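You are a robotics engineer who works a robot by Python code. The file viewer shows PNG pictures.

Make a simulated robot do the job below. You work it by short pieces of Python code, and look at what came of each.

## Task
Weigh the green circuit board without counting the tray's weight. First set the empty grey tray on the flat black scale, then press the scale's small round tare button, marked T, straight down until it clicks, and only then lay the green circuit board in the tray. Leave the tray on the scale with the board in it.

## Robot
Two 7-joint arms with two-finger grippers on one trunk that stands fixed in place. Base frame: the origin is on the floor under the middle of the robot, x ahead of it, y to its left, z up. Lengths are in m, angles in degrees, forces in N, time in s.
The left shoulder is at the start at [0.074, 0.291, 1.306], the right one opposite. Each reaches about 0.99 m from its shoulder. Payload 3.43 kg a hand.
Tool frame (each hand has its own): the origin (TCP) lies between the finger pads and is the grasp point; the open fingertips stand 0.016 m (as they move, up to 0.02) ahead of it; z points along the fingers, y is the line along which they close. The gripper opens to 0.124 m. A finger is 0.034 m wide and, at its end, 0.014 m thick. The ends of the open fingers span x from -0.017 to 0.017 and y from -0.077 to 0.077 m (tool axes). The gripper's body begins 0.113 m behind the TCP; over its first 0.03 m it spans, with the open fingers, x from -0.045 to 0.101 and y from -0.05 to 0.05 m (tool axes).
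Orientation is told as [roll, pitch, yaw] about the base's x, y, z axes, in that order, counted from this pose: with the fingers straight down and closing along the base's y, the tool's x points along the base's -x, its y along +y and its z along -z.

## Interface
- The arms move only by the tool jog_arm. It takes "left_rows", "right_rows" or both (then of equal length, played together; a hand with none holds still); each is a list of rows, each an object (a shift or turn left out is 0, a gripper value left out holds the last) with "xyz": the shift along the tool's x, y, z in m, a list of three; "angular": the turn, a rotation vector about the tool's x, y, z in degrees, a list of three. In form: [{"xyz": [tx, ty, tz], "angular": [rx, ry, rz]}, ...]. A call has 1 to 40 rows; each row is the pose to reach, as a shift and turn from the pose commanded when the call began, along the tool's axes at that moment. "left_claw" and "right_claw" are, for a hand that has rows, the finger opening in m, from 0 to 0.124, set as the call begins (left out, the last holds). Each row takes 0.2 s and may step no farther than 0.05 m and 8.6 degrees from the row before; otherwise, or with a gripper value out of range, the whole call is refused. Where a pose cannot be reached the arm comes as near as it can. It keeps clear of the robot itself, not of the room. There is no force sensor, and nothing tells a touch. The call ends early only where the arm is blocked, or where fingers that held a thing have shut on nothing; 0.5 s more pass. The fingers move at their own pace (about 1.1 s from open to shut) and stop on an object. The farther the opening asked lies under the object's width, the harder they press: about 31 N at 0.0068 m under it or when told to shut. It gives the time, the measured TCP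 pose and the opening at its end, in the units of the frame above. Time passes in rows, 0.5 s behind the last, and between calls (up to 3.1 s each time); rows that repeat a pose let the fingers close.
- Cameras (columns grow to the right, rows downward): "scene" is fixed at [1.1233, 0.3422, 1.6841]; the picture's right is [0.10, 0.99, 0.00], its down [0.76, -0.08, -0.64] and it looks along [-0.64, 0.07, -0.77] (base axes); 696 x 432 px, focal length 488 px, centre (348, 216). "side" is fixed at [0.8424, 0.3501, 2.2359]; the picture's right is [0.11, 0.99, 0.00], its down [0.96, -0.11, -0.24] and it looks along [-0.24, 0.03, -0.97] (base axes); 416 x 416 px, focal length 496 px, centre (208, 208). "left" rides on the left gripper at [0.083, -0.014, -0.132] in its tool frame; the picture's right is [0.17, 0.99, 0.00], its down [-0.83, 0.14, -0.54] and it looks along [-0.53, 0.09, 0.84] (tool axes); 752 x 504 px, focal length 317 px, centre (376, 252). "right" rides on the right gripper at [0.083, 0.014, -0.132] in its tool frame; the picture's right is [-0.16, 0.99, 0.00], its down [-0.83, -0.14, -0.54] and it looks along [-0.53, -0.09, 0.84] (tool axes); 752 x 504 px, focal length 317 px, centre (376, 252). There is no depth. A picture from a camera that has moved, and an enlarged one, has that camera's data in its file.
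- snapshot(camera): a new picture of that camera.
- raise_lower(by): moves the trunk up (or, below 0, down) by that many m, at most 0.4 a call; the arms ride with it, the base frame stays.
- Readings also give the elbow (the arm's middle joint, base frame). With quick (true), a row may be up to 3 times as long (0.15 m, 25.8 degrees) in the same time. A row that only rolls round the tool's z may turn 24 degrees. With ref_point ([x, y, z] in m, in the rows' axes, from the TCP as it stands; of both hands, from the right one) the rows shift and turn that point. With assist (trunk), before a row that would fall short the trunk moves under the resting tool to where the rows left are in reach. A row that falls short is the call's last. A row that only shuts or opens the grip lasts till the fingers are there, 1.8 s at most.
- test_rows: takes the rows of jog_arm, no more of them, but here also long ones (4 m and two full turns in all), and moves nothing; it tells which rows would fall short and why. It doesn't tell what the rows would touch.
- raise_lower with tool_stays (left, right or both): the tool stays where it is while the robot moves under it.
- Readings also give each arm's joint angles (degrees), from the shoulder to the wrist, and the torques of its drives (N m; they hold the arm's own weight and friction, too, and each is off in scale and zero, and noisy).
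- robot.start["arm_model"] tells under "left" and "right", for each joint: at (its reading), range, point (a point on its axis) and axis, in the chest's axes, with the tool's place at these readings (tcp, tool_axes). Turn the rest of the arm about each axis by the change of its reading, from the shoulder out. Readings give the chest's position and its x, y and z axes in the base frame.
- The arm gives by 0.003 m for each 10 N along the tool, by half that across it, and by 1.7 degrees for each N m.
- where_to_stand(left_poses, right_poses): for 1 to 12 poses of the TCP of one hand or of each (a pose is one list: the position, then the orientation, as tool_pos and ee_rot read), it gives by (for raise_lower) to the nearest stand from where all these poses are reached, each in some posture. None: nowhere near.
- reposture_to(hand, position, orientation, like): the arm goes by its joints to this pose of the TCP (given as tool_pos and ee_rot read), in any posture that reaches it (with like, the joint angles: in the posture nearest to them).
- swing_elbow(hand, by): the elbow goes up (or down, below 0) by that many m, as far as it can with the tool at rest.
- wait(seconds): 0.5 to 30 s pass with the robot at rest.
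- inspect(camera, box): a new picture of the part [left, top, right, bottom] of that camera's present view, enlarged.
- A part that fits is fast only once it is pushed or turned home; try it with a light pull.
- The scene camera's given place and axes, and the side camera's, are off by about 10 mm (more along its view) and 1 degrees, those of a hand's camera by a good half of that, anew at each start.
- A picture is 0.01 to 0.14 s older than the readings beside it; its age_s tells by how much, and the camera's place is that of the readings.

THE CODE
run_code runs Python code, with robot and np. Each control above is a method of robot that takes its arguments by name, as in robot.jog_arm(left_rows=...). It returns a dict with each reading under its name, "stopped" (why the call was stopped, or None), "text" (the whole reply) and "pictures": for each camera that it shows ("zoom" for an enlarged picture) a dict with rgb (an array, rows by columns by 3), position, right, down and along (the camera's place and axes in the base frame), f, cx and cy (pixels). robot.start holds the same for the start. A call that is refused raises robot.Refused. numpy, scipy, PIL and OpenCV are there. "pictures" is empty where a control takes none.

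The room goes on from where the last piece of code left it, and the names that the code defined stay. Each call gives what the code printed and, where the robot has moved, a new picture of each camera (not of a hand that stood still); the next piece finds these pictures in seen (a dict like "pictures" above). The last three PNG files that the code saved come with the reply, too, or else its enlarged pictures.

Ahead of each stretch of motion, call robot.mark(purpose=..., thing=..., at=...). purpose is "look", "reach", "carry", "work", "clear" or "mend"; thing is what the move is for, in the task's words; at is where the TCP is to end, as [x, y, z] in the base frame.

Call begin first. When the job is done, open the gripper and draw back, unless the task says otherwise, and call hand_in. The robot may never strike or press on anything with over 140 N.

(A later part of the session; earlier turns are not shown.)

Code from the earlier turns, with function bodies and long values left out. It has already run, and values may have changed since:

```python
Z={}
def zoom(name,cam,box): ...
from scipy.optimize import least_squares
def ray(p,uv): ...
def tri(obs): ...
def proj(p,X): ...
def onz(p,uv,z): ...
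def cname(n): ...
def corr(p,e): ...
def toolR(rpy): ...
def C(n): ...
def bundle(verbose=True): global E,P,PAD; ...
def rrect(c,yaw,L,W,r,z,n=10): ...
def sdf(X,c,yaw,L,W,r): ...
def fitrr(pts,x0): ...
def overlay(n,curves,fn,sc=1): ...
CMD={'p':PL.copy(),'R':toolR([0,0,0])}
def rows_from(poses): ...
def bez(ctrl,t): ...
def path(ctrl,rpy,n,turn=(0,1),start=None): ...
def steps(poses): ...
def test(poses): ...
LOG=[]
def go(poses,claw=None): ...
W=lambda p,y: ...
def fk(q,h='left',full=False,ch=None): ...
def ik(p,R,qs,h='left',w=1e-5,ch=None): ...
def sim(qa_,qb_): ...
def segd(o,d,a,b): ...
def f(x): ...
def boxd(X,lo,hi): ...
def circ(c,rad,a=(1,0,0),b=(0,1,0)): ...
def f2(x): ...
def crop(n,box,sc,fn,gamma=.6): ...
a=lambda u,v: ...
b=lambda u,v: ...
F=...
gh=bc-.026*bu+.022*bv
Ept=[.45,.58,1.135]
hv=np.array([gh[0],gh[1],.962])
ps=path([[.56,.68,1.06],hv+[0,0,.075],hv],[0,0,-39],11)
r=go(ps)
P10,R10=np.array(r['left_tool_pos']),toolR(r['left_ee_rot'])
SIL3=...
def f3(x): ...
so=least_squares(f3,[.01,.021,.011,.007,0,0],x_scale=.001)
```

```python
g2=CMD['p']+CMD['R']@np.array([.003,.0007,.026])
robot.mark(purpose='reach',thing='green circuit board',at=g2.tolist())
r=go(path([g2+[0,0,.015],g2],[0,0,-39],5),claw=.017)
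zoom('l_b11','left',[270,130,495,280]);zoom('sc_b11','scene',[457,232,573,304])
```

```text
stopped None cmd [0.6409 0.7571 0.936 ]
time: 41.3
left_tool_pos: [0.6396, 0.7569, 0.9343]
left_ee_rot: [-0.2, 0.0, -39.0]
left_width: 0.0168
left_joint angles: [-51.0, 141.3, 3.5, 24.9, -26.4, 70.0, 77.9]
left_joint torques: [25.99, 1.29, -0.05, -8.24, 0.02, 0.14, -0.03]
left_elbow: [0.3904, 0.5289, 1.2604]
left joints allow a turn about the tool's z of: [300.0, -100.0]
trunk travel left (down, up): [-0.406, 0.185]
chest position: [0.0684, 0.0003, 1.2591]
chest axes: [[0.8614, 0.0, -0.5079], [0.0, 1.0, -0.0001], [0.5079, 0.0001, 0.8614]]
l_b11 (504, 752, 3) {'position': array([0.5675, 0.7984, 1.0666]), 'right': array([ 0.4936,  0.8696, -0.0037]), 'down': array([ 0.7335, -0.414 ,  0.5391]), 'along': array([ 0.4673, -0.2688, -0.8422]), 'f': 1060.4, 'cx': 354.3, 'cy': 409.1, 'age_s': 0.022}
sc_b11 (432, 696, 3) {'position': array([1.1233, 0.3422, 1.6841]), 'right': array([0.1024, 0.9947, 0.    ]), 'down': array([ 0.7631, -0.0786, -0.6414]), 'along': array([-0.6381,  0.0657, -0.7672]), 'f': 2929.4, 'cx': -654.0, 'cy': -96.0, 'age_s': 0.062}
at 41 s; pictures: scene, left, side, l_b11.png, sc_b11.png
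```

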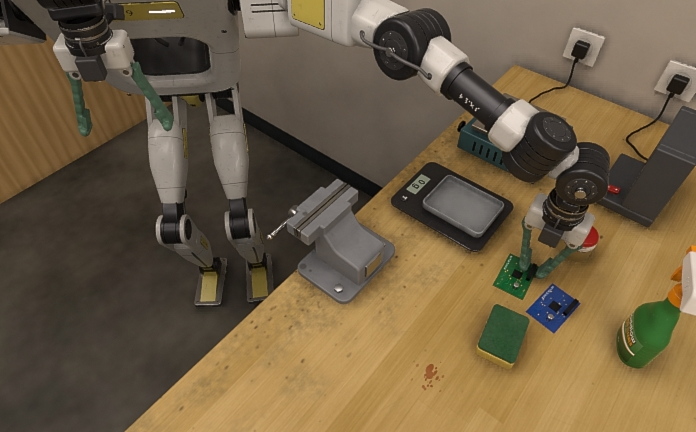

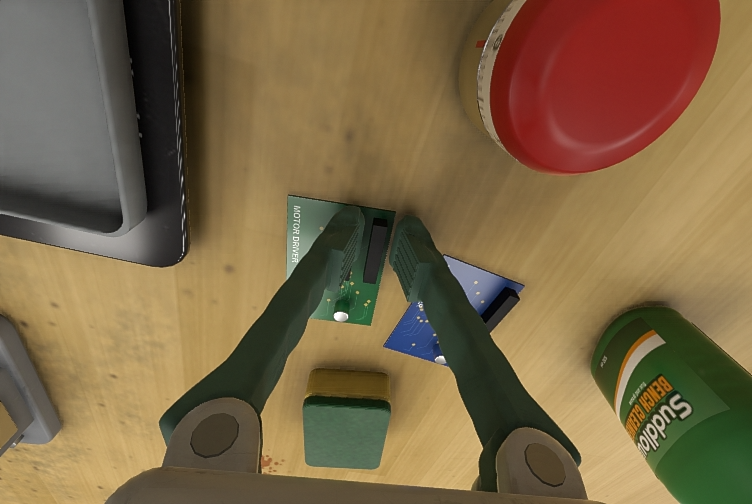

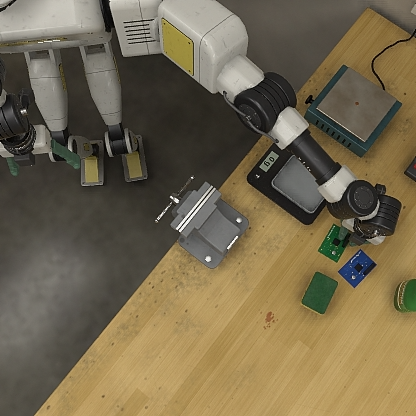

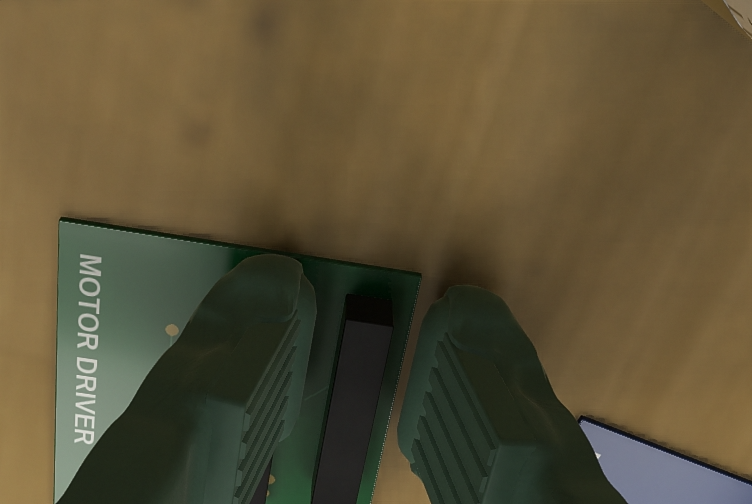

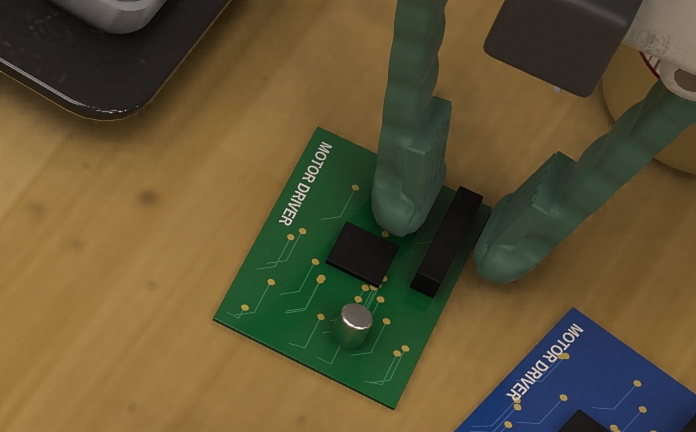

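```python
P10,R10=np.array(r['left_tool_pos']),toolR(r['left_ee_rot'])
for k,uv in dict(G1=(60,220),G2=(422,275),H1=(345,319),H2=(393,326),pad=(172,330)).items():
    X=tri([(C(F[k][0][0]),F[k][0][1]),(C('l_b11'),uv)]);print(k,X,'tool',np.round(1000*R10.T@(X-P10),1),np.round(proj(C('l_b11'),X)-uv,1))
SIL3=[('sc_b11',-1,[(373,205),(377,222),(388,233),(402,236),(416,230),(427,214)]),('sc_b11',1,[(474,258),(478,273),(490,282),(504,283),(518,278),(530,268)]),
('l_b11',-1,[(232,268),(250,257),(270,253),(290,256),(302,264),(313,284),(316,304)]),('l_b11',1,[(426,313),(437,298),(450,286),(468,284),(488,289),(505,302),(398,425),(400,446)])]
so=least_squares(f3,[.01,.016,.011,.007,0,0],x_scale=.001);print(so.x,np.round(so.fun,1))
```

```text
G1 [0.5959 0.7258 0.916 ] tool [ 14.4 -51.6  18.5] [0.9 0.2]
G2 [0.6331 0.7722 0.9158] tool [14.7  7.9 18.5] [1.2 0.1]
H1 [0.6298 0.7597 0.9252] tool [ 9.3 -3.9  9.1] [2.1 0.3]
H2 [0.6346 0.7657 0.9253] tool [9.4 3.7 9. ] [1.2 0.2]
pad [0.6213 0.7302 0.9162] tool [ -2.6 -32.2  18.3] [1.3 0.2]
[ 0.0093  0.0167  0.0102  0.0083 -0.0002 -0.0002] [-0.1 -0.2  0.2  0.2 -0.1 -0.2 -0.4  0.1  0.1 -0.2 -0.2  1.  -0.2 -0.2 -0.   0.3  0.3 -0.2 -0.4 -0.   0.   0.5  0.2 -0.2 -0.6  0.1  0.2]
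at 41 s; pictures: none, as the robot has not moved
```

```python
g3=g2+[0,0,-.001]
r=go([(g3,CMD['R'])]*2,claw=.001)
zoom('l_b12','left',[270,180,495,330]);zoom('sc_b12','scene',[457,232,573,304])
```

```text
stopped None cmd [0.6409 0.7571 0.935 ]
time: 42.5
left_tool_pos: [0.6403, 0.757, 0.9399]
left_ee_rot: [0.2, -0.2, -39.1]
left_width: 0.0002
left_joint angles: [-50.7, 141.3, 3.3, 24.7, -26.4, 70.2, 77.9]
left_joint torques: [20.39, 1.65, 0.19, -5.49, 0.33, 0.18, 0.04]
left_elbow: [0.3897, 0.53, 1.2624]
left joints allow a turn about the tool's z of: [300.0, -100.0]
trunk travel left (down, up): [-0.406, 0.185]
chest position: [0.0666, -0.0017, 1.2595]
chest axes: [[0.8618, 0.0004, -0.5072], [0.0, 1.0, 0.0007], [0.5072, -0.0006, 0.8618]]
l_b12 (504, 752, 3) {'position': array([0.5671, 0.7984, 1.0724]), 'right': array([0.4951, 0.8689, 0.0011]), 'down': array([ 0.7299, -0.4166,  0.542 ]), 'along': array([ 0.4714, -0.2675, -0.8404]), 'f': 1060.4, 'cx': 354.3, 'cy': 242.0, 'age_s': 0.019}
sc_b12 (432, 696, 3) {'position': array([1.1233, 0.3422, 1.6841]), 'right': array([0.1024, 0.9947, 0.    ]), 'down': array([ 0.7631, -0.0786, -0.6414]), 'along': array([-0.6381,  0.0657, -0.7672]), 'f': 2929.4, 'cx': -654.0, 'cy': -96.0, 'age_s': 0.059}
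at 43 s; pictures: scene, left, side, l_b12.png, sc_b12.png
```

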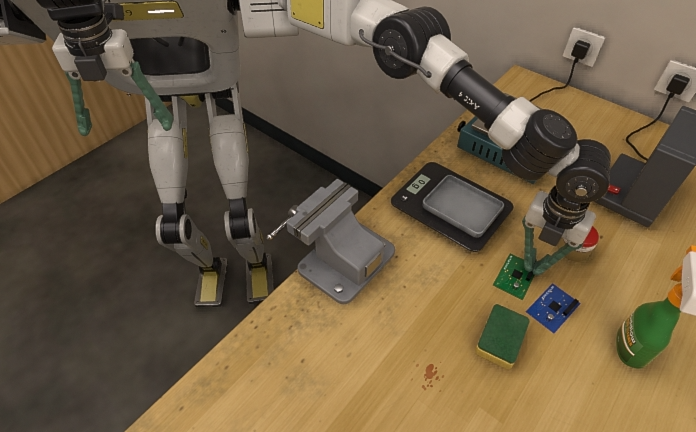

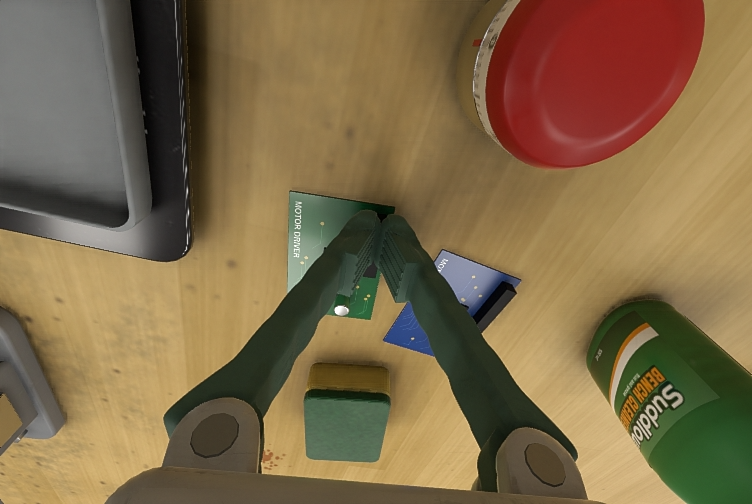

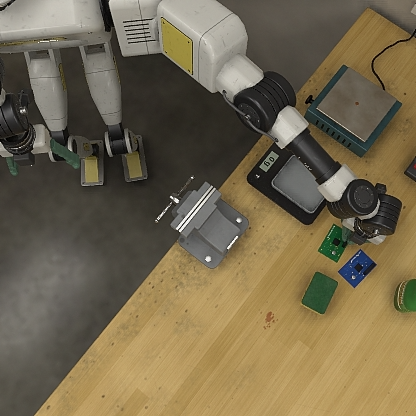

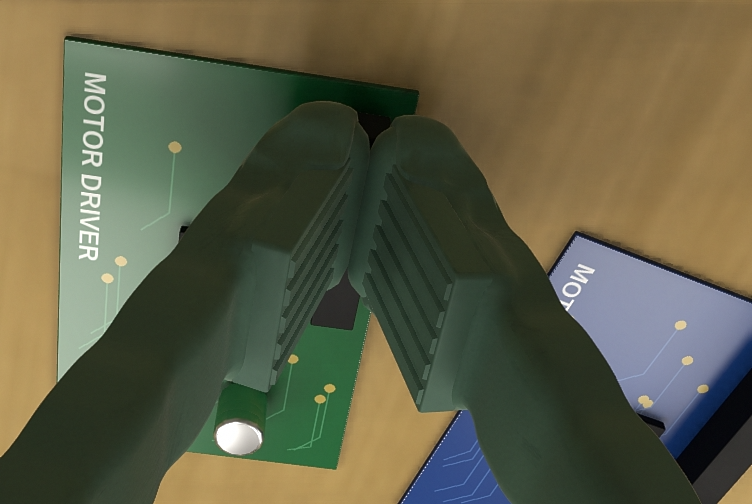

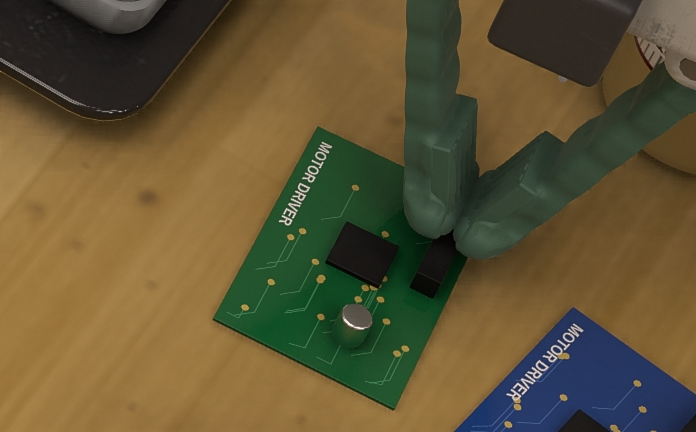

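```python
P12,R12=np.array(r['left_tool_pos']),toolR(r['left_ee_rot'])
for k,uv in dict(G1=(65,40),G2=(419,94),H3=(354,330),H4=(310,324),pad=(175,147),cap=(239,437)).items():
    X=tri([(C(F[k][0][0]),F[k][0][1]),(C('l_b12'),uv)]);print(k,X,'tool',np.round(1000*R12.T@(X-P12),1),np.round(proj(C('l_b12'),X)-uv,1))
def tray_(n,uv,p,R): o,d=ray(C(n),uv);return R.T@(o-p),R.T@d
for z in(.004,.006,.008,.010,.012):
    out=[]
    for n,uv in[('l_b12',(372,148)),('l_b12',(349,272)),('sc_b12',(455,233))]:
        o,d=tray_(n,uv,P12,R12);out.append(np.round(1000*(o+d*(z-o[2])/d[2]),1))
    print(z,out)
zoom('l_tip12','left',[325,200,451,284]);crop('l_tip12',[100,0,600,504],2,'o1.png',.55);crop('sc_b12',[380,130,580,310],5,'o2.png',.55);crop('sc_btn7',[200,150,370,290],6,'o3.png',.55)
```

```text
G1 [0.596  0.7257 0.9162] tool [ 14.7 -52.3  23.5] [1.  0.2]
G2 [0.6334 0.7721 0.9162] tool [14.9  7.3 23.7] [0.4 0.1]
H3 [0.6657 0.7409 0.9255] tool [-29.9   3.5  14.6] [-0.9 -0.1]
H4 [0.6609 0.7348 0.9253] tool [-29.9  -4.3  14.6] [1.4 0.2]
pad [0.6214 0.7302 0.9163] tool [ -2.2 -32.8  23.5] [1.  0.2]
cap [0.6763 0.7094 0.9278] tool [-57.9 -14.3  12.2] [0.9 0.1]
0.004 [array([13.5, -0.8,  4. ]), array([-10. ,  -0.5,   4. ]), array([-17.5,   0.6,   4. ])]
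0.006 [array([12.5, -0.6,  6. ]), array([-11.4,  -0.3,   6. ]), array([-15.9,   0.6,   6. ])]
0.008 [array([11.5, -0.4,  8. ]), array([-12.7,  -0.1,   8. ]), array([-14.3,   0.6,   8. ])]
0.01 [array([10.4, -0.2, 10. ]), array([-14.1,   0.1,  10. ]), array([-12.6,   0.6,  10. ])]
0.012 [array([ 9.4, -0. , 12. ]), array([-15.4,   0.3,  12. ]), array([-11. ,   0.6,  12. ])]
l_tip12 (504, 752, 3) {'position': array([0.5671, 0.7984, 1.0724]), 'right': array([0.4951, 0.8689, 0.0011]), 'down': array([ 0.7299, -0.4166,  0.542 ]), 'along': array([ 0.4714, -0.2675, -0.8404]), 'f': 1893.6, 'cx': 304.4, 'cy': 311.7, 'age_s': 0.019}
at 43 s; pictures: o1.png, o2.png, o3.png
```

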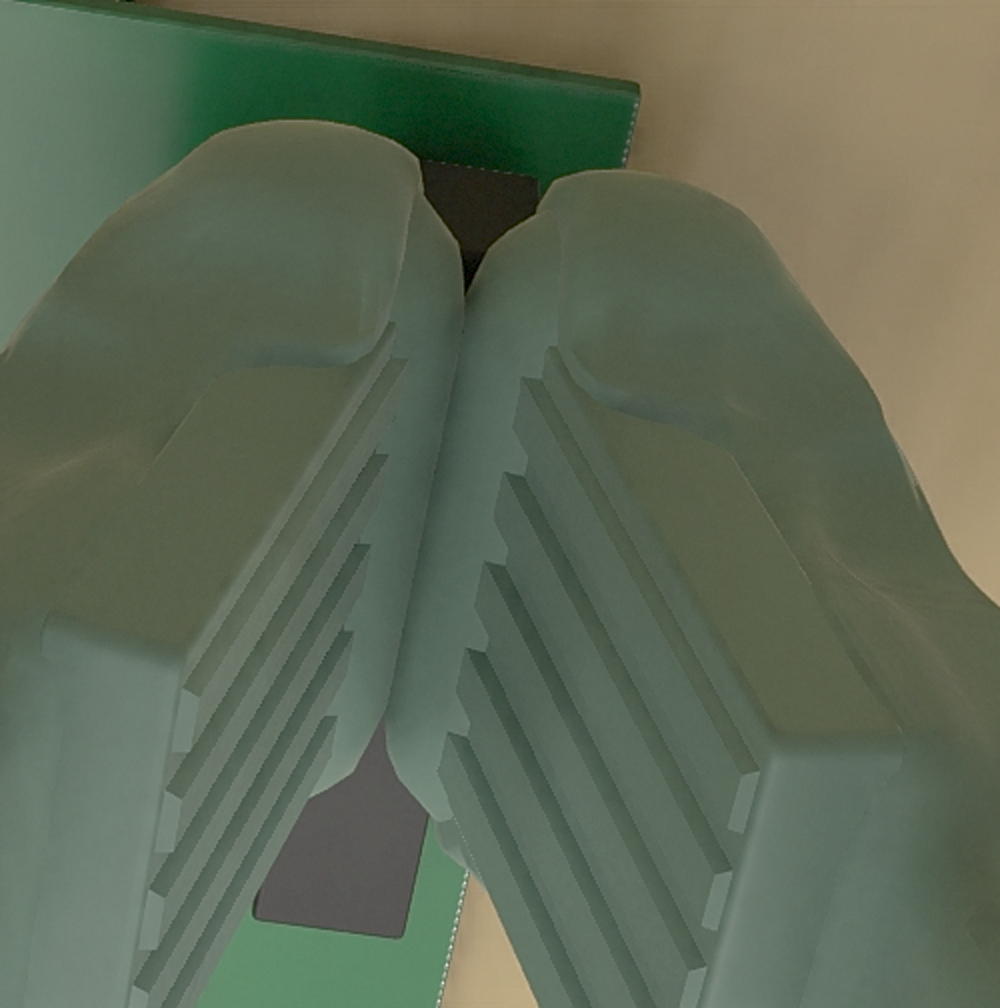

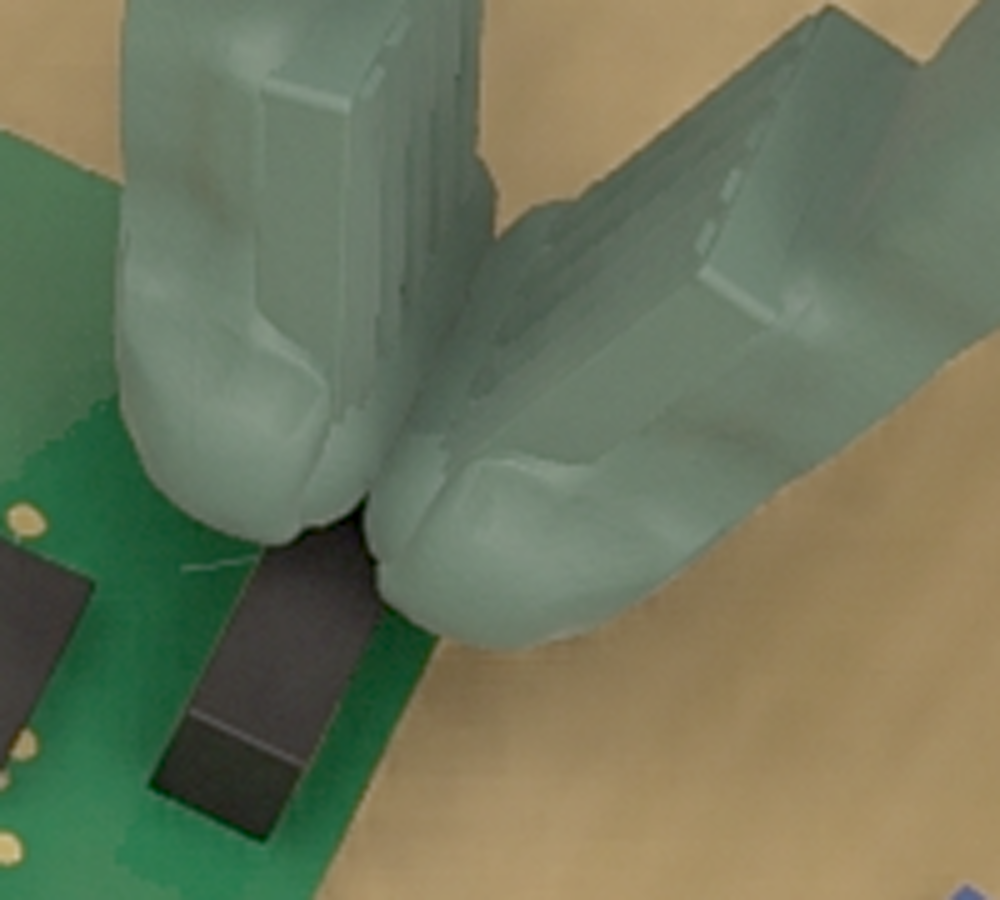

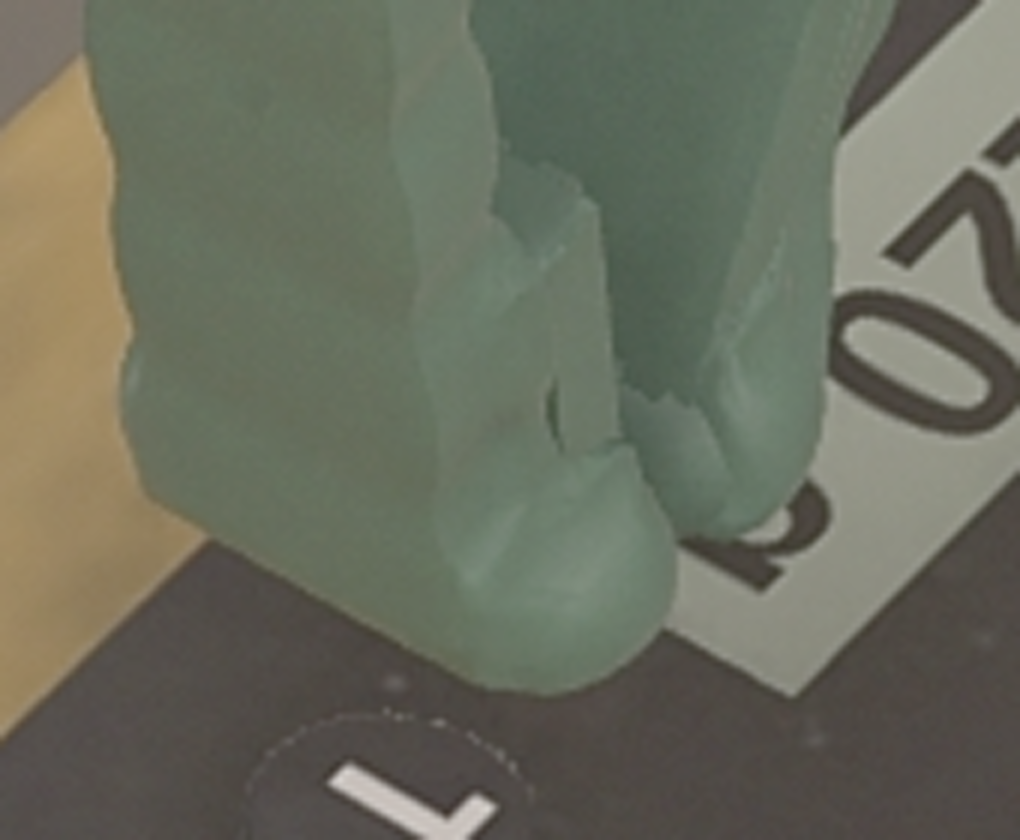

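```python
g4=g3+CMD['R']@np.array([-.0005,0,.0015])
robot.mark(purpose='mend',thing='green circuit board',at=g4.tolist())
r=go([(g3,CMD['R']),((g3+g4)/2,CMD['R']),(g4,CMD['R'])],claw=.014)
zoom('l_b13','left',[270,180,495,330]);zoom('sc_b13','scene',[457,232,573,304])
```

```text
stopped None cmd [0.6413 0.7568 0.9335]
time: 43.5
left_tool_pos: [0.6421, 0.7575, 0.941]
left_ee_rot: [0.4, -0.2, -39.0]
left_width: 0.0132
left_joint angles: [-50.5, 141.3, 3.4, 24.9, -26.5, 70.0, 77.8]
left_joint torques: [17.06, 0.07, 0.37, -3.32, 0.15, 0.53, 0.02]
left_elbow: [0.3893, 0.5288, 1.2643]
left joints allow a turn about the tool's z of: [300.0, -100.0]
trunk travel left (down, up): [-0.406, 0.185]
chest position: [0.0665, -0.0019, 1.2596]
chest axes: [[0.8619, 0.0005, -0.5071], [0.0, 1.0, 0.0009], [0.5071, -0.0008, 0.8619]]
l_b13 (504, 752, 3) {'position': array([0.5685, 0.7983, 1.0734]), 'right': array([0.4915, 0.8709, 0.0054]), 'down': array([ 0.7298, -0.4151,  0.5432]), 'along': array([ 0.4754, -0.263 , -0.8396]), 'f': 1060.4, 'cx': 354.3, 'cy': 242.0, 'age_s': 0.049}
sc_b13 (432, 696, 3) {'position': array([1.1233, 0.3422, 1.6841]), 'right': array([0.1024, 0.9947, 0.    ]), 'down': array([ 0.7631, -0.0786, -0.6414]), 'along': array([-0.6381,  0.0657, -0.7672]), 'f': 2929.4, 'cx': -654.0, 'cy': -96.0, 'age_s': 0.056}
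at 44 s; pictures: scene, left, side, l_b13.png, sc_b13.png
```

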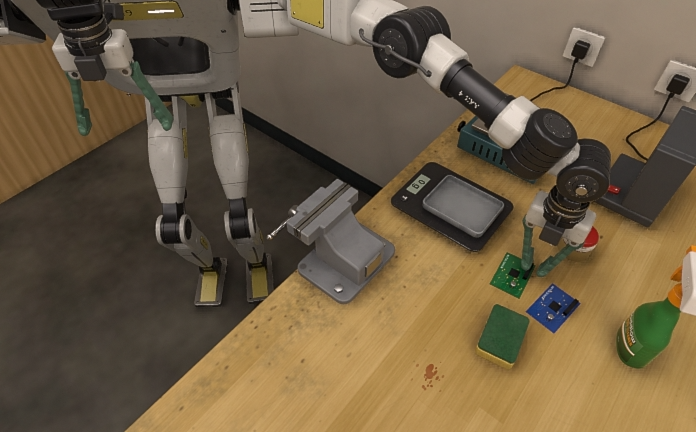

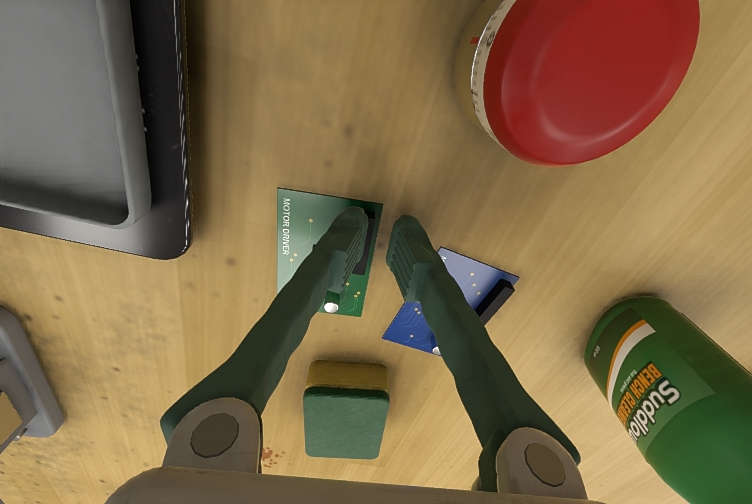

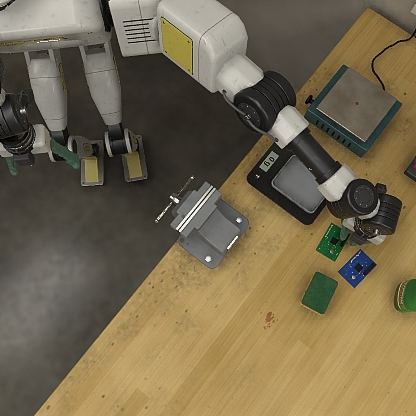

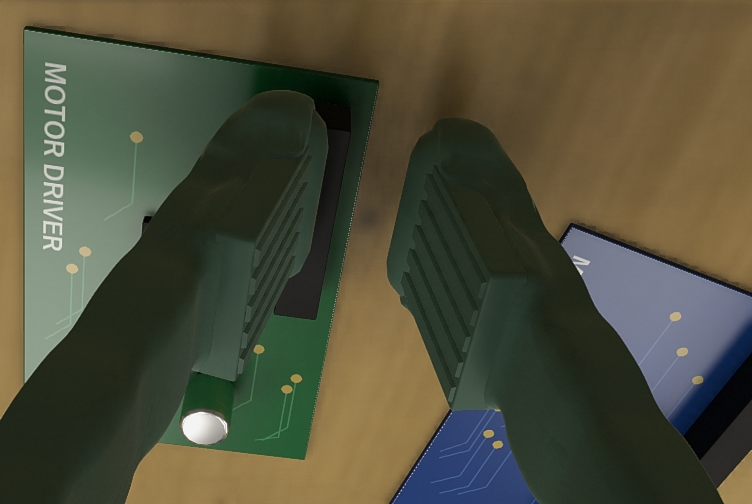

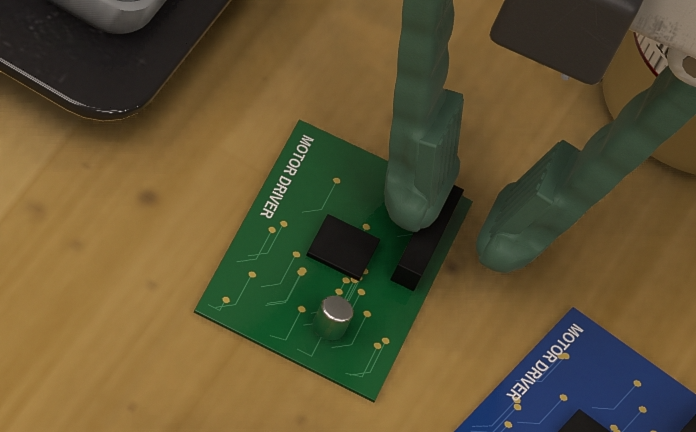

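```python
P13,R13=np.array(r['left_tool_pos']),toolR(r['left_ee_rot'])
old={k:onz(C('sc_b12'),uv,.916) for k,uv in dict(G1=(318,126),G3=(394,408),G4=(213,318),pad=(355.5,187.5)).items()}
new={k:onz(C('sc_b13'),uv,.916) for k,uv in dict(G1=(299.5,120),G3=(375,400),G4=(194,310),pad=(337,180.5)).items()}
for k in old: print(k,new[k],R13.T@(new[k]-old[k]))
sh=np.mean([new[k]-old[k] for k in old],0);print(sh)
up=np.array([g4[0],g4[1],.9445]);h2=np.array([g2[0]+sh[0],g2[1]+sh[1],.9465])+CMD['R']@[-.0007,0,0]
robot.mark(purpose='mend',thing='green circuit board',at=[h2[0],h2[1],.933])
Rg=CMD['R']
r=go([(up+[0,0,-.004],Rg),(up+[0,0,.001],Rg),((up+h2)/2+[0,0,.002],Rg),(h2,Rg)])
zoom('l_b14','left',[270,170,495,320]);zoom('sc_b14','scene',[457,232,573,304])
```

```text
G1 [0.5929 0.7205 0.916 ] [-0.0011 -0.0061 -0.    ]
G3 [0.6997 0.7107 0.916 ] [-0.0005 -0.0059 -0.    ]
G4 [0.6622 0.6641 0.916 ] [-0.0005 -0.0062 -0.    ]
pad [0.618  0.7252 0.916 ] [-0.0007 -0.0061 -0.    ]
[-0.0033 -0.0052  0.    ]
stopped None cmd [0.6382 0.7515 0.9465]
time: 44.6
left_tool_pos: [0.6392, 0.7518, 0.9465]
left_ee_rot: [0.2, -0.1, -39.2]
left_width: 0.0141
left_joint angles: [-46.5, 141.1, 3.4, 30.6, -29.8, 66.7, 75.5]
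left_joint torques: [25.41, 3.29, 0.01, -8.22, 0.01, 0.16, -0.02]
left_elbow: [0.385, 0.5304, 1.285]
left joints allow a turn about the tool's z of: [310.0, -110.0]
trunk travel left (down, up): [-0.406, 0.185]
chest position: [0.0684, 0.0001, 1.2602]
chest axes: [[0.8615, 0.0, -0.5078], [0.0, 1.0, 0.0], [0.5078, 0.0, 0.8615]]
l_b14 (504, 752, 3) {'position': array([0.5654, 0.7919, 1.0777]), 'right': array([0.4946, 0.8691, 0.002 ]), 'down': array([ 0.7293, -0.4163,  0.5429]), 'along': array([ 0.4728, -0.267 , -0.8398]), 'f': 1060.4, 'cx': 354.3, 'cy': 275.4, 'age_s': 0.03}
sc_b14 (432, 696, 3) {'position': array([1.1233, 0.3422, 1.6841]), 'right': array([0.1024, 0.9947, 0.    ]), 'down': array([ 0.7631, -0.0786, -0.6414]), 'along': array([-0.6381,  0.0657, -0.7672]), 'f': 2929.4, 'cx': -654.0, 'cy': -96.0, 'age_s': 0.103}
at 45 s; pictures: scene, left, side, l_b14.png, sc_b14.png
```

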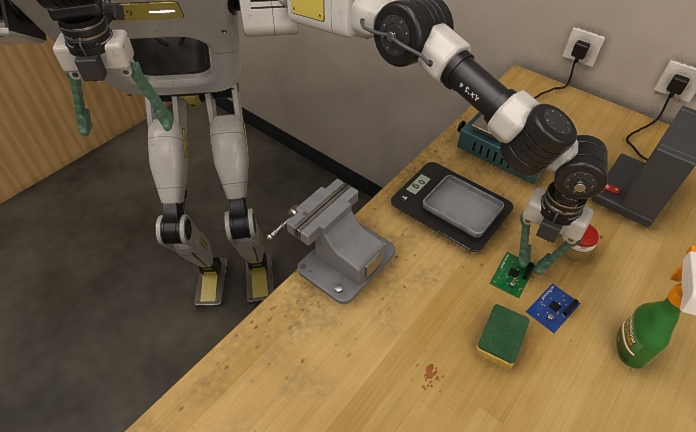

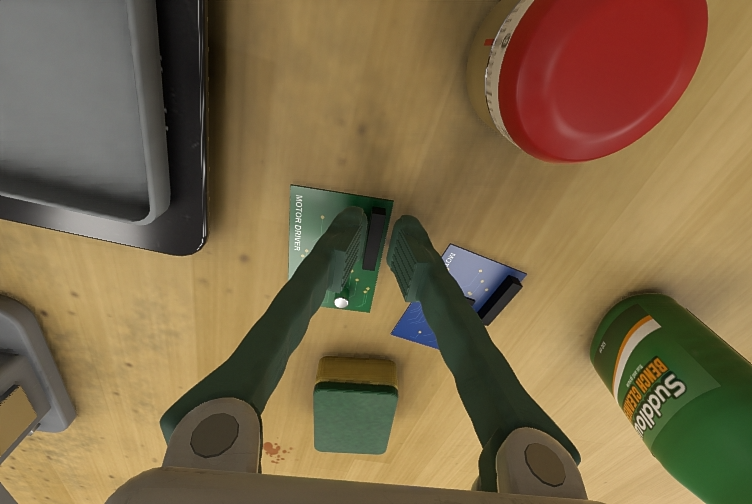

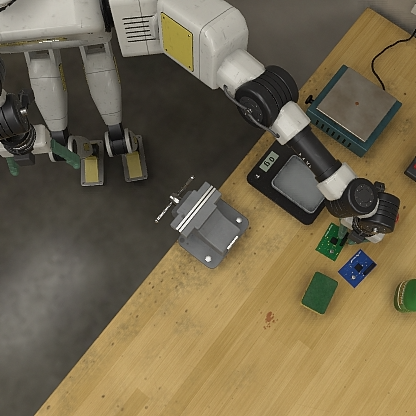

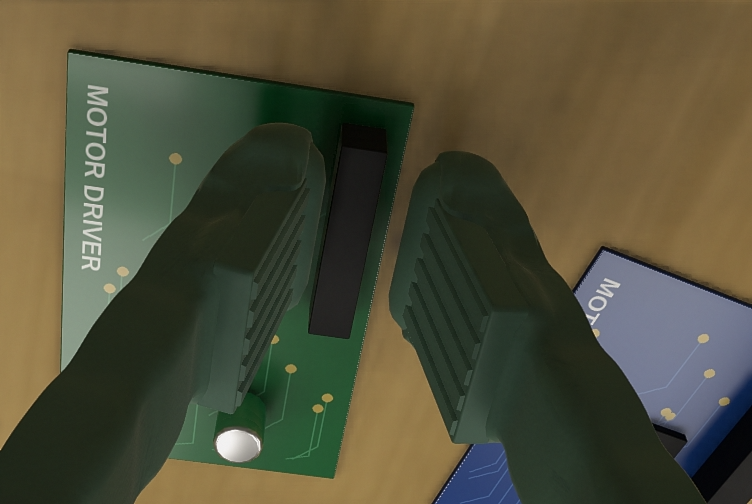

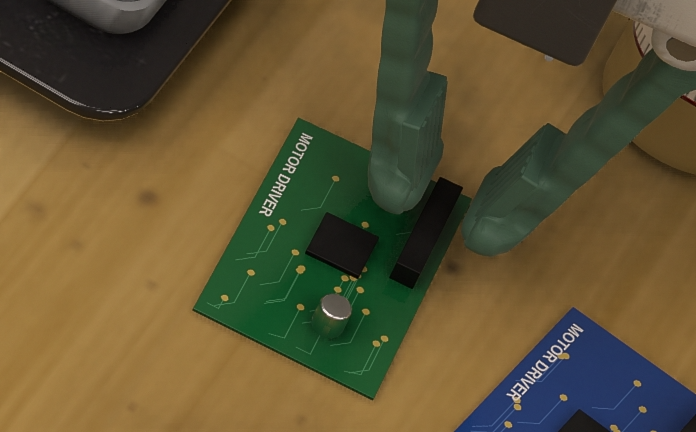

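```python
P14,R14=np.array(r['left_tool_pos']),toolR(r['left_ee_rot'])
for k,(a_,b_) in dict(G1=((298,118),(69,52)),G3=((374,398),(333,478)),H1=((440,178),(341,146)),H2=((463,188),(387,152)),H3=((419,273),(349,338)),H4=((396,263),(308,333)),pad=((335.5,178.5),(175.5,159))).items():
    X=tri([(C('sc_b14'),a_),(C('l_b14'),b_)]);print(k,X,'tool',np.round(1000*R14.T@(X-P14),1),np.round(proj(C('l_b14'),X)-b_,1))
X=onz(C('sc_b14'),(378,237),.9185);print('chip',R14.T@(X-P14))
```

```text
G1 [0.5927 0.7199 0.9169] tool [ 15.9 -54.2  29.4] [-0.4 -0. ]
G3 [0.6993 0.71   0.9169] tool [-72.9   5.5  29.8] [1.5 0.2]
H1 [0.6267 0.7537 0.9261] tool [10.9 -6.5 20.3] [2.  0.3]
H2 [0.6314 0.7598 0.9262] tool [11.2  1.2 20.3] [1.4 0.2]
H3 [0.6618 0.7349 0.9262] tool [-28.2   1.2  20.4] [-0.1  0. ]
H4 [0.6573 0.7289 0.926 ] tool [-28.5  -6.4  20.5] [0.8 0.1]
pad [0.618  0.7243 0.9173] tool [ -0.9 -34.8  29.1] [0.3 0.1]
chip [-0.0162 -0.0148  0.028 ]
at 45 s; pictures: none, as the robot has not moved
```

```python
g5=h2+Rg@np.array([.0008,-.0021,0]);g5[2]=.9322
robot.mark(purpose='mend',thing='green circuit board',at=g5.tolist())
at=lambda z:(np.array([g5[0],g5[1],z]),Rg)
r=go([at(.9445),at(.9405),at(.9365),at(.9338),at(.9322)])
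zoom('l_b15','left',[270,180,495,330]);zoom('sc_b15','scene',[457,232,573,304])
```

```text
stopped None cmd [0.6362 0.7504 0.9322]
time: 45.7
left_tool_pos: [0.6361, 0.7503, 0.9341]
left_ee_rot: [0.2, 0.0, -39.2]
left_width: 0.0135
left_joint angles: [-47.5, 140.8, 4.4, 31.0, -29.5, 65.4, 75.8]
left_joint torques: [24.21, 1.86, 0.6, -6.66, 0.05, 0.26, -0.05]
left_elbow: [0.3825, 0.5307, 1.2811]
left joints allow a turn about the tool's z of: [310.0, -110.0]
trunk travel left (down, up): [-0.406, 0.185]
chest position: [0.0679, -0.0004, 1.2603]
chest axes: [[0.8617, 0.0002, -0.5075], [0.0, 1.0, 0.0003], [0.5075, -0.0002, 0.8617]]
l_b15 (504, 752, 3) {'position': array([0.5633, 0.7908, 1.0654]), 'right': array([0.4942, 0.8694, 0.0017]), 'down': array([ 0.7308, -0.4165,  0.541 ]), 'along': array([ 0.471, -0.266, -0.841]), 'f': 1060.4, 'cx': 354.3, 'cy': 242.0, 'age_s': 0.043}
sc_b15 (432, 696, 3) {'position': array([1.1233, 0.3422, 1.6841]), 'right': array([0.1024, 0.9947, 0.    ]), 'down': array([ 0.7631, -0.0786, -0.6414]), 'along': array([-0.6381,  0.0657, -0.7672]), 'f': 2929.4, 'cx': -654.0, 'cy': -96.0, 'age_s': 0.05}
at 46 s; pictures: scene, left, side, l_b15.png, sc_b15.png
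```

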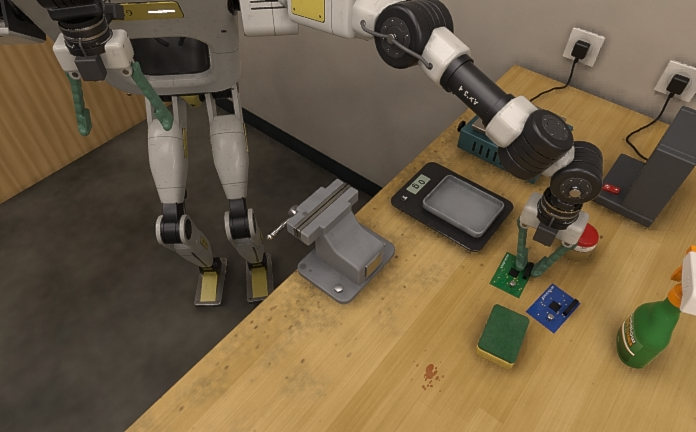

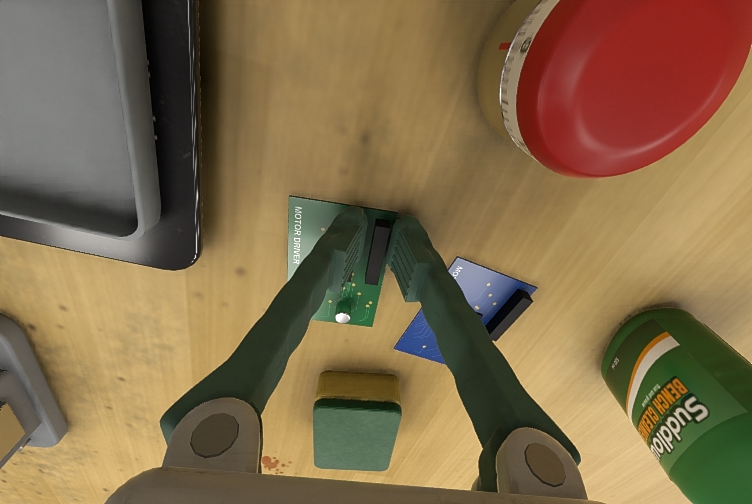

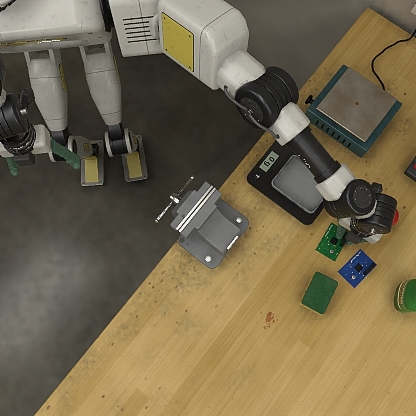

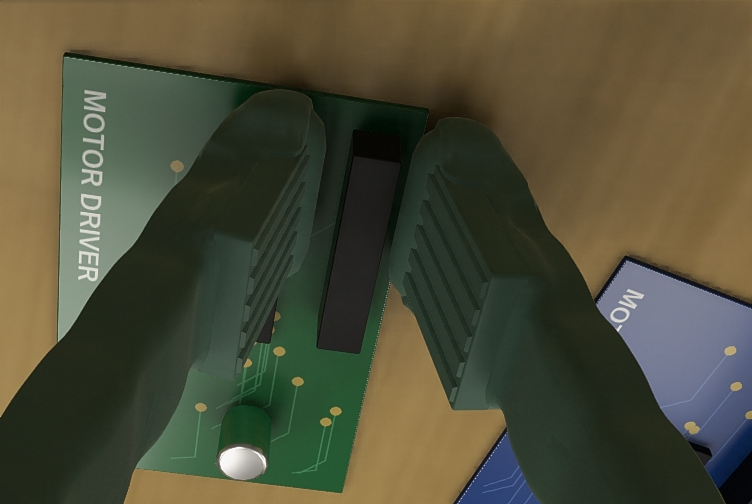

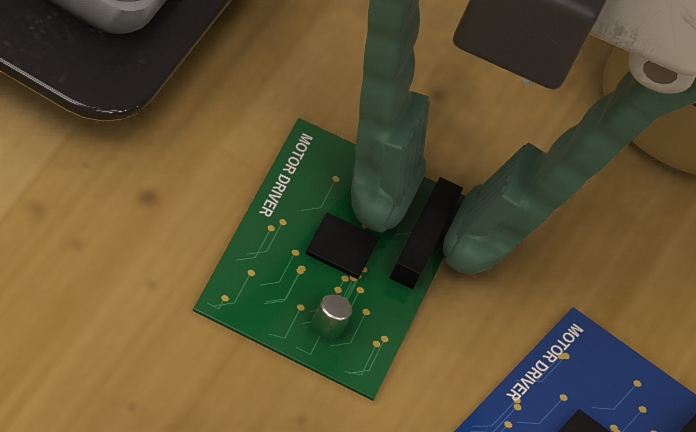

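```python
P15,R15=np.array(r['left_tool_pos']),toolR(r['left_ee_rot'])
for k,(a_,b_) in dict(G1=((298.5,118),(64,56)),H1=((440,178),(352,156)),H2=((463,188),(401,162)),H3=((419,273),(360,353)),H4=((396,263),(317,347))).items():
    X=tri([(C('sc_b15'),a_),(C('l_b15'),b_)]);print(k,X,'tool',np.round(1000*R15.T@(X-P15),1),np.round(proj(C('l_b15'),X)-b_,1))
r=go([at(.9322)],claw=.0055)
zoom('l_b16','left',[270,180,495,330]);zoom('sc_b16','scene',[457,232,573,304])
```

```text
G1 [0.5926 0.72   0.9169] tool [ 14.5 -51.1  17. ] [0.7 0.1]
H1 [0.6266 0.7537 0.926 ] tool [ 9.5 -3.4  8. ] [2.5 0.3]
H2 [0.6313 0.7599 0.9261] tool [9.8 4.4 8. ] [1.7 0.2]
H3 [0.6618 0.735  0.9261] tool [-29.6   4.3   8. ] [-0.2  0. ]
H4 [0.6571 0.729  0.9258] tool [-29.8  -3.2   8.3] [0.7 0.1]
stopped None cmd [0.6362 0.7504 0.9322]
time: 46.4
left_tool_pos: [0.6362, 0.75, 0.9338]
left_ee_rot: [0.1, -0.1, -39.2]
left_width: 0.0081
left_joint angles: [-47.3, 140.8, 4.5, 31.3, -29.6, 65.2, 75.7]
left_joint torques: [24.44, 1.94, 0.18, -7.24, 0.07, 0.28, -0.03]
left_elbow: [0.3839, 0.533, 1.2839]
left joints allow a turn about the tool's z of: [310.0, -110.0]
trunk travel left (down, up): [-0.406, 0.185]
chest position: [0.0681, -0.0003, 1.2603]
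chest axes: [[0.8616, 0.0001, -0.5076], [0.0, 1.0, 0.0002], [0.5076, -0.0002, 0.8616]]
l_b16 (504, 752, 3) {'position': array([0.5633, 0.7905, 1.0651]), 'right': array([0.4948, 0.869 , 0.002 ]), 'down': array([ 0.7302, -0.417 ,  0.5413]), 'along': array([ 0.4712, -0.2663, -0.8408]), 'f': 1060.4, 'cx': 354.3, 'cy': 242.0, 'age_s': 0.041}
sc_b16 (432, 696, 3) {'position': array([1.1233, 0.3422, 1.6841]), 'right': array([0.1024, 0.9947, 0.    ]), 'down': array([ 0.7631, -0.0786, -0.6414]), 'along': array([-0.6381,  0.0657, -0.7672]), 'f': 2929.4, 'cx': -654.0, 'cy': -96.0, 'age_s': 0.081}
at 46 s; pictures: scene, left, side, l_b16.png, sc_b16.png
```

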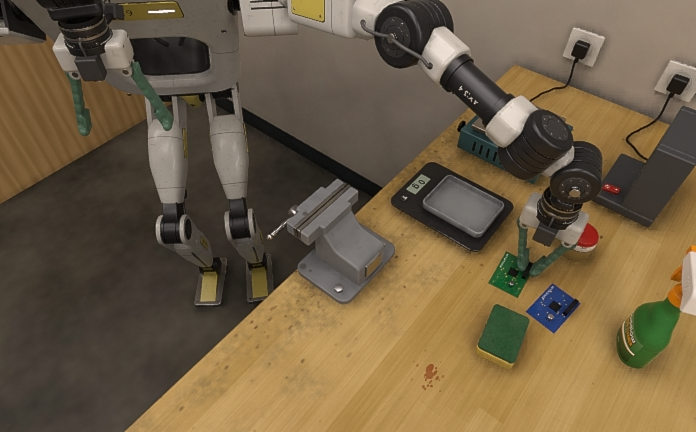

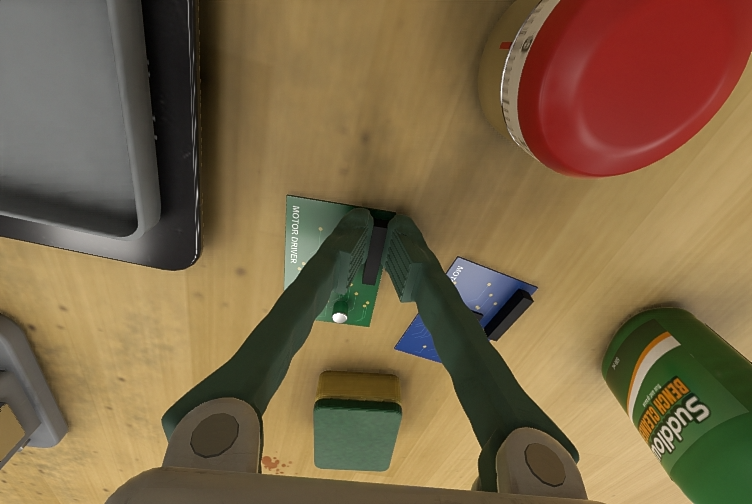

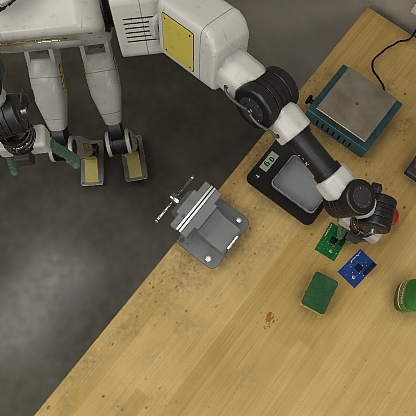

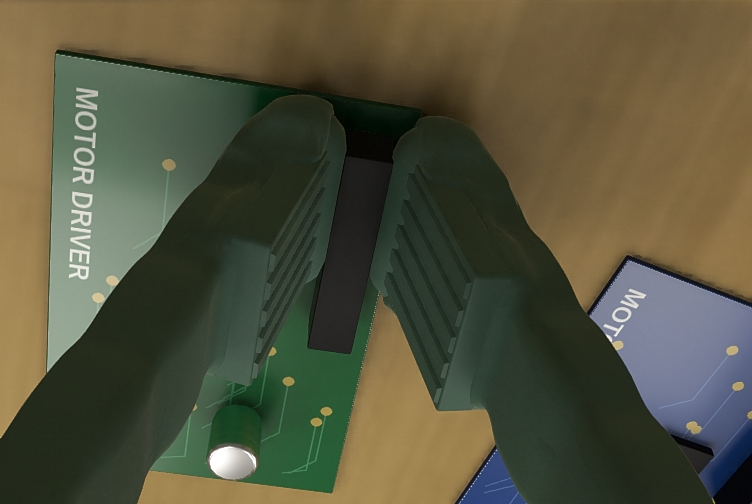

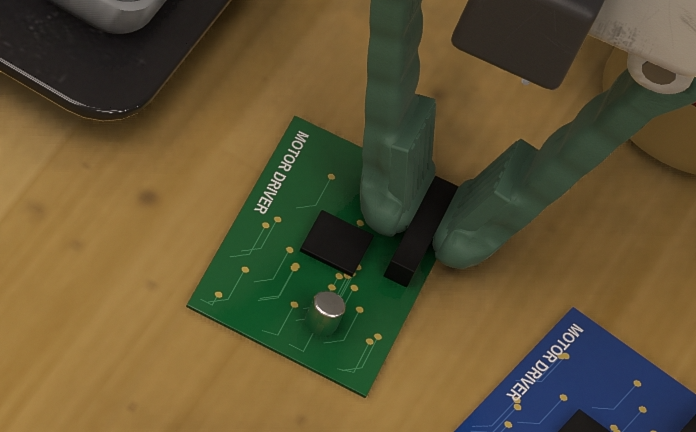

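```python
TR2=fitrr({'l_tray9':[(290,78),(430,124),(570,172),(590,220),(535,318),(476,426),(430,443),(300,409),(185,380),(158,340),(191,220),(226,100),(245,77),(591,190),(460,441),(163,369)],
'sc_tray9':[(320,60),(440,123),(565,190),(578,224),(525,290),(470,358),(415,358),(290,284),(165,210),(160,180),(215,120),(272,61),(292,53),(583,210),(443,366),(151,195)]},[.484,.654,45,.139,.109,.011,.949])
P16,R16=np.array(r['left_tool_pos']),toolR(r['left_ee_rot'])
BT={}
for k,(a_,b_) in dict(G1=((294.5,116),(56,53)),G3=((366,395),(332,492)),pad=((331.5,177),(169,165)),cap=((329,304),(231,461))).items():
    X=tri([(C('sc_b16'),a_),(C('l_b16'),b_)]);BT[k]=R16.T@(X-P16);print(k,X,'tool',np.round(1000*BT[k],1))
robot.mark(purpose='carry',thing='green circuit board',at=[.481,.688,.956])
r=go([at(.936),at(.941),at(.946)])
zoom('l_b17','left',[270,180,495,330]);zoom('sc_b17','scene',[457,232,573,304])
```

```text
[ 0.4837  0.6524 45.0327  0.1395  0.1109  0.0128  0.9498] [-0.5 -0.3 -0.5  0.1 -0.7 -1.  -0.4  0.3  1.4  0.3  1.1  1.2  0.3 -0.9 -1.1  1.7  0.8  0.7 -0.1  0.5  0.7  0.9  0.8 -0.6 -1.9 -1.8 -0.8 -0.6 -0.
  0.9  0.1 -0.6]
G1 [0.5915 0.7189 0.9168] tool [ 15.  -52.3  16.9]
G3 [0.698  0.708  0.9167] tool [-74.4   6.5  17.3]
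pad [0.617  0.7232 0.9171] tool [ -2.  -33.   16.7]
cap [0.6712 0.7017 0.9281] tool [-57.7 -15.3   5.8]
stopped None cmd [0.6362 0.7504 0.946 ]
time: 47.3
left_tool_pos: [0.6371, 0.7501, 0.9442]
left_ee_rot: [0.1, -0.1, -39.1]
left_width: 0.0081
left_joint angles: [-45.5, 140.9, 3.5, 32.2, -30.5, 65.6, 75.1]
left_joint torques: [24.53, 3.56, -0.03, -8.39, 0.1, 0.31, 0.0]
left_elbow: [0.3818, 0.5322, 1.2904]
left joints allow a turn about the tool's z of: [310.0, -110.0]
trunk travel left (down, up): [-0.406, 0.185]
chest position: [0.0683, -0.0001, 1.2603]
chest axes: [[0.8615, 0.0, -0.5078], [0.0, 1.0, 0.0001], [0.5078, -0.0001, 0.8615]]
l_b17 (504, 752, 3) {'position': array([0.5633, 0.7908, 1.0772]), 'right': array([0.4948, 0.869 , 0.0025]), 'down': array([ 0.7298, -0.4171,  0.5417]), 'along': array([ 0.4718, -0.2661, -0.8406]), 'f': 1060.4, 'cx': 354.3, 'cy': 242.0, 'age_s': 0.039}
sc_b17 (432, 696, 3) {'position': array([1.1233, 0.3422, 1.6841]), 'right': array([0.1024, 0.9947, 0.    ]), 'down': array([ 0.7631, -0.0786, -0.6414]), 'along': array([-0.6381,  0.0657, -0.7672]), 'f': 2929.4, 'cx': -654.0, 'cy': -96.0, 'age_s': 0.045}
at 47 s; pictures: scene, left, side, l_b17.png, sc_b17.png
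```

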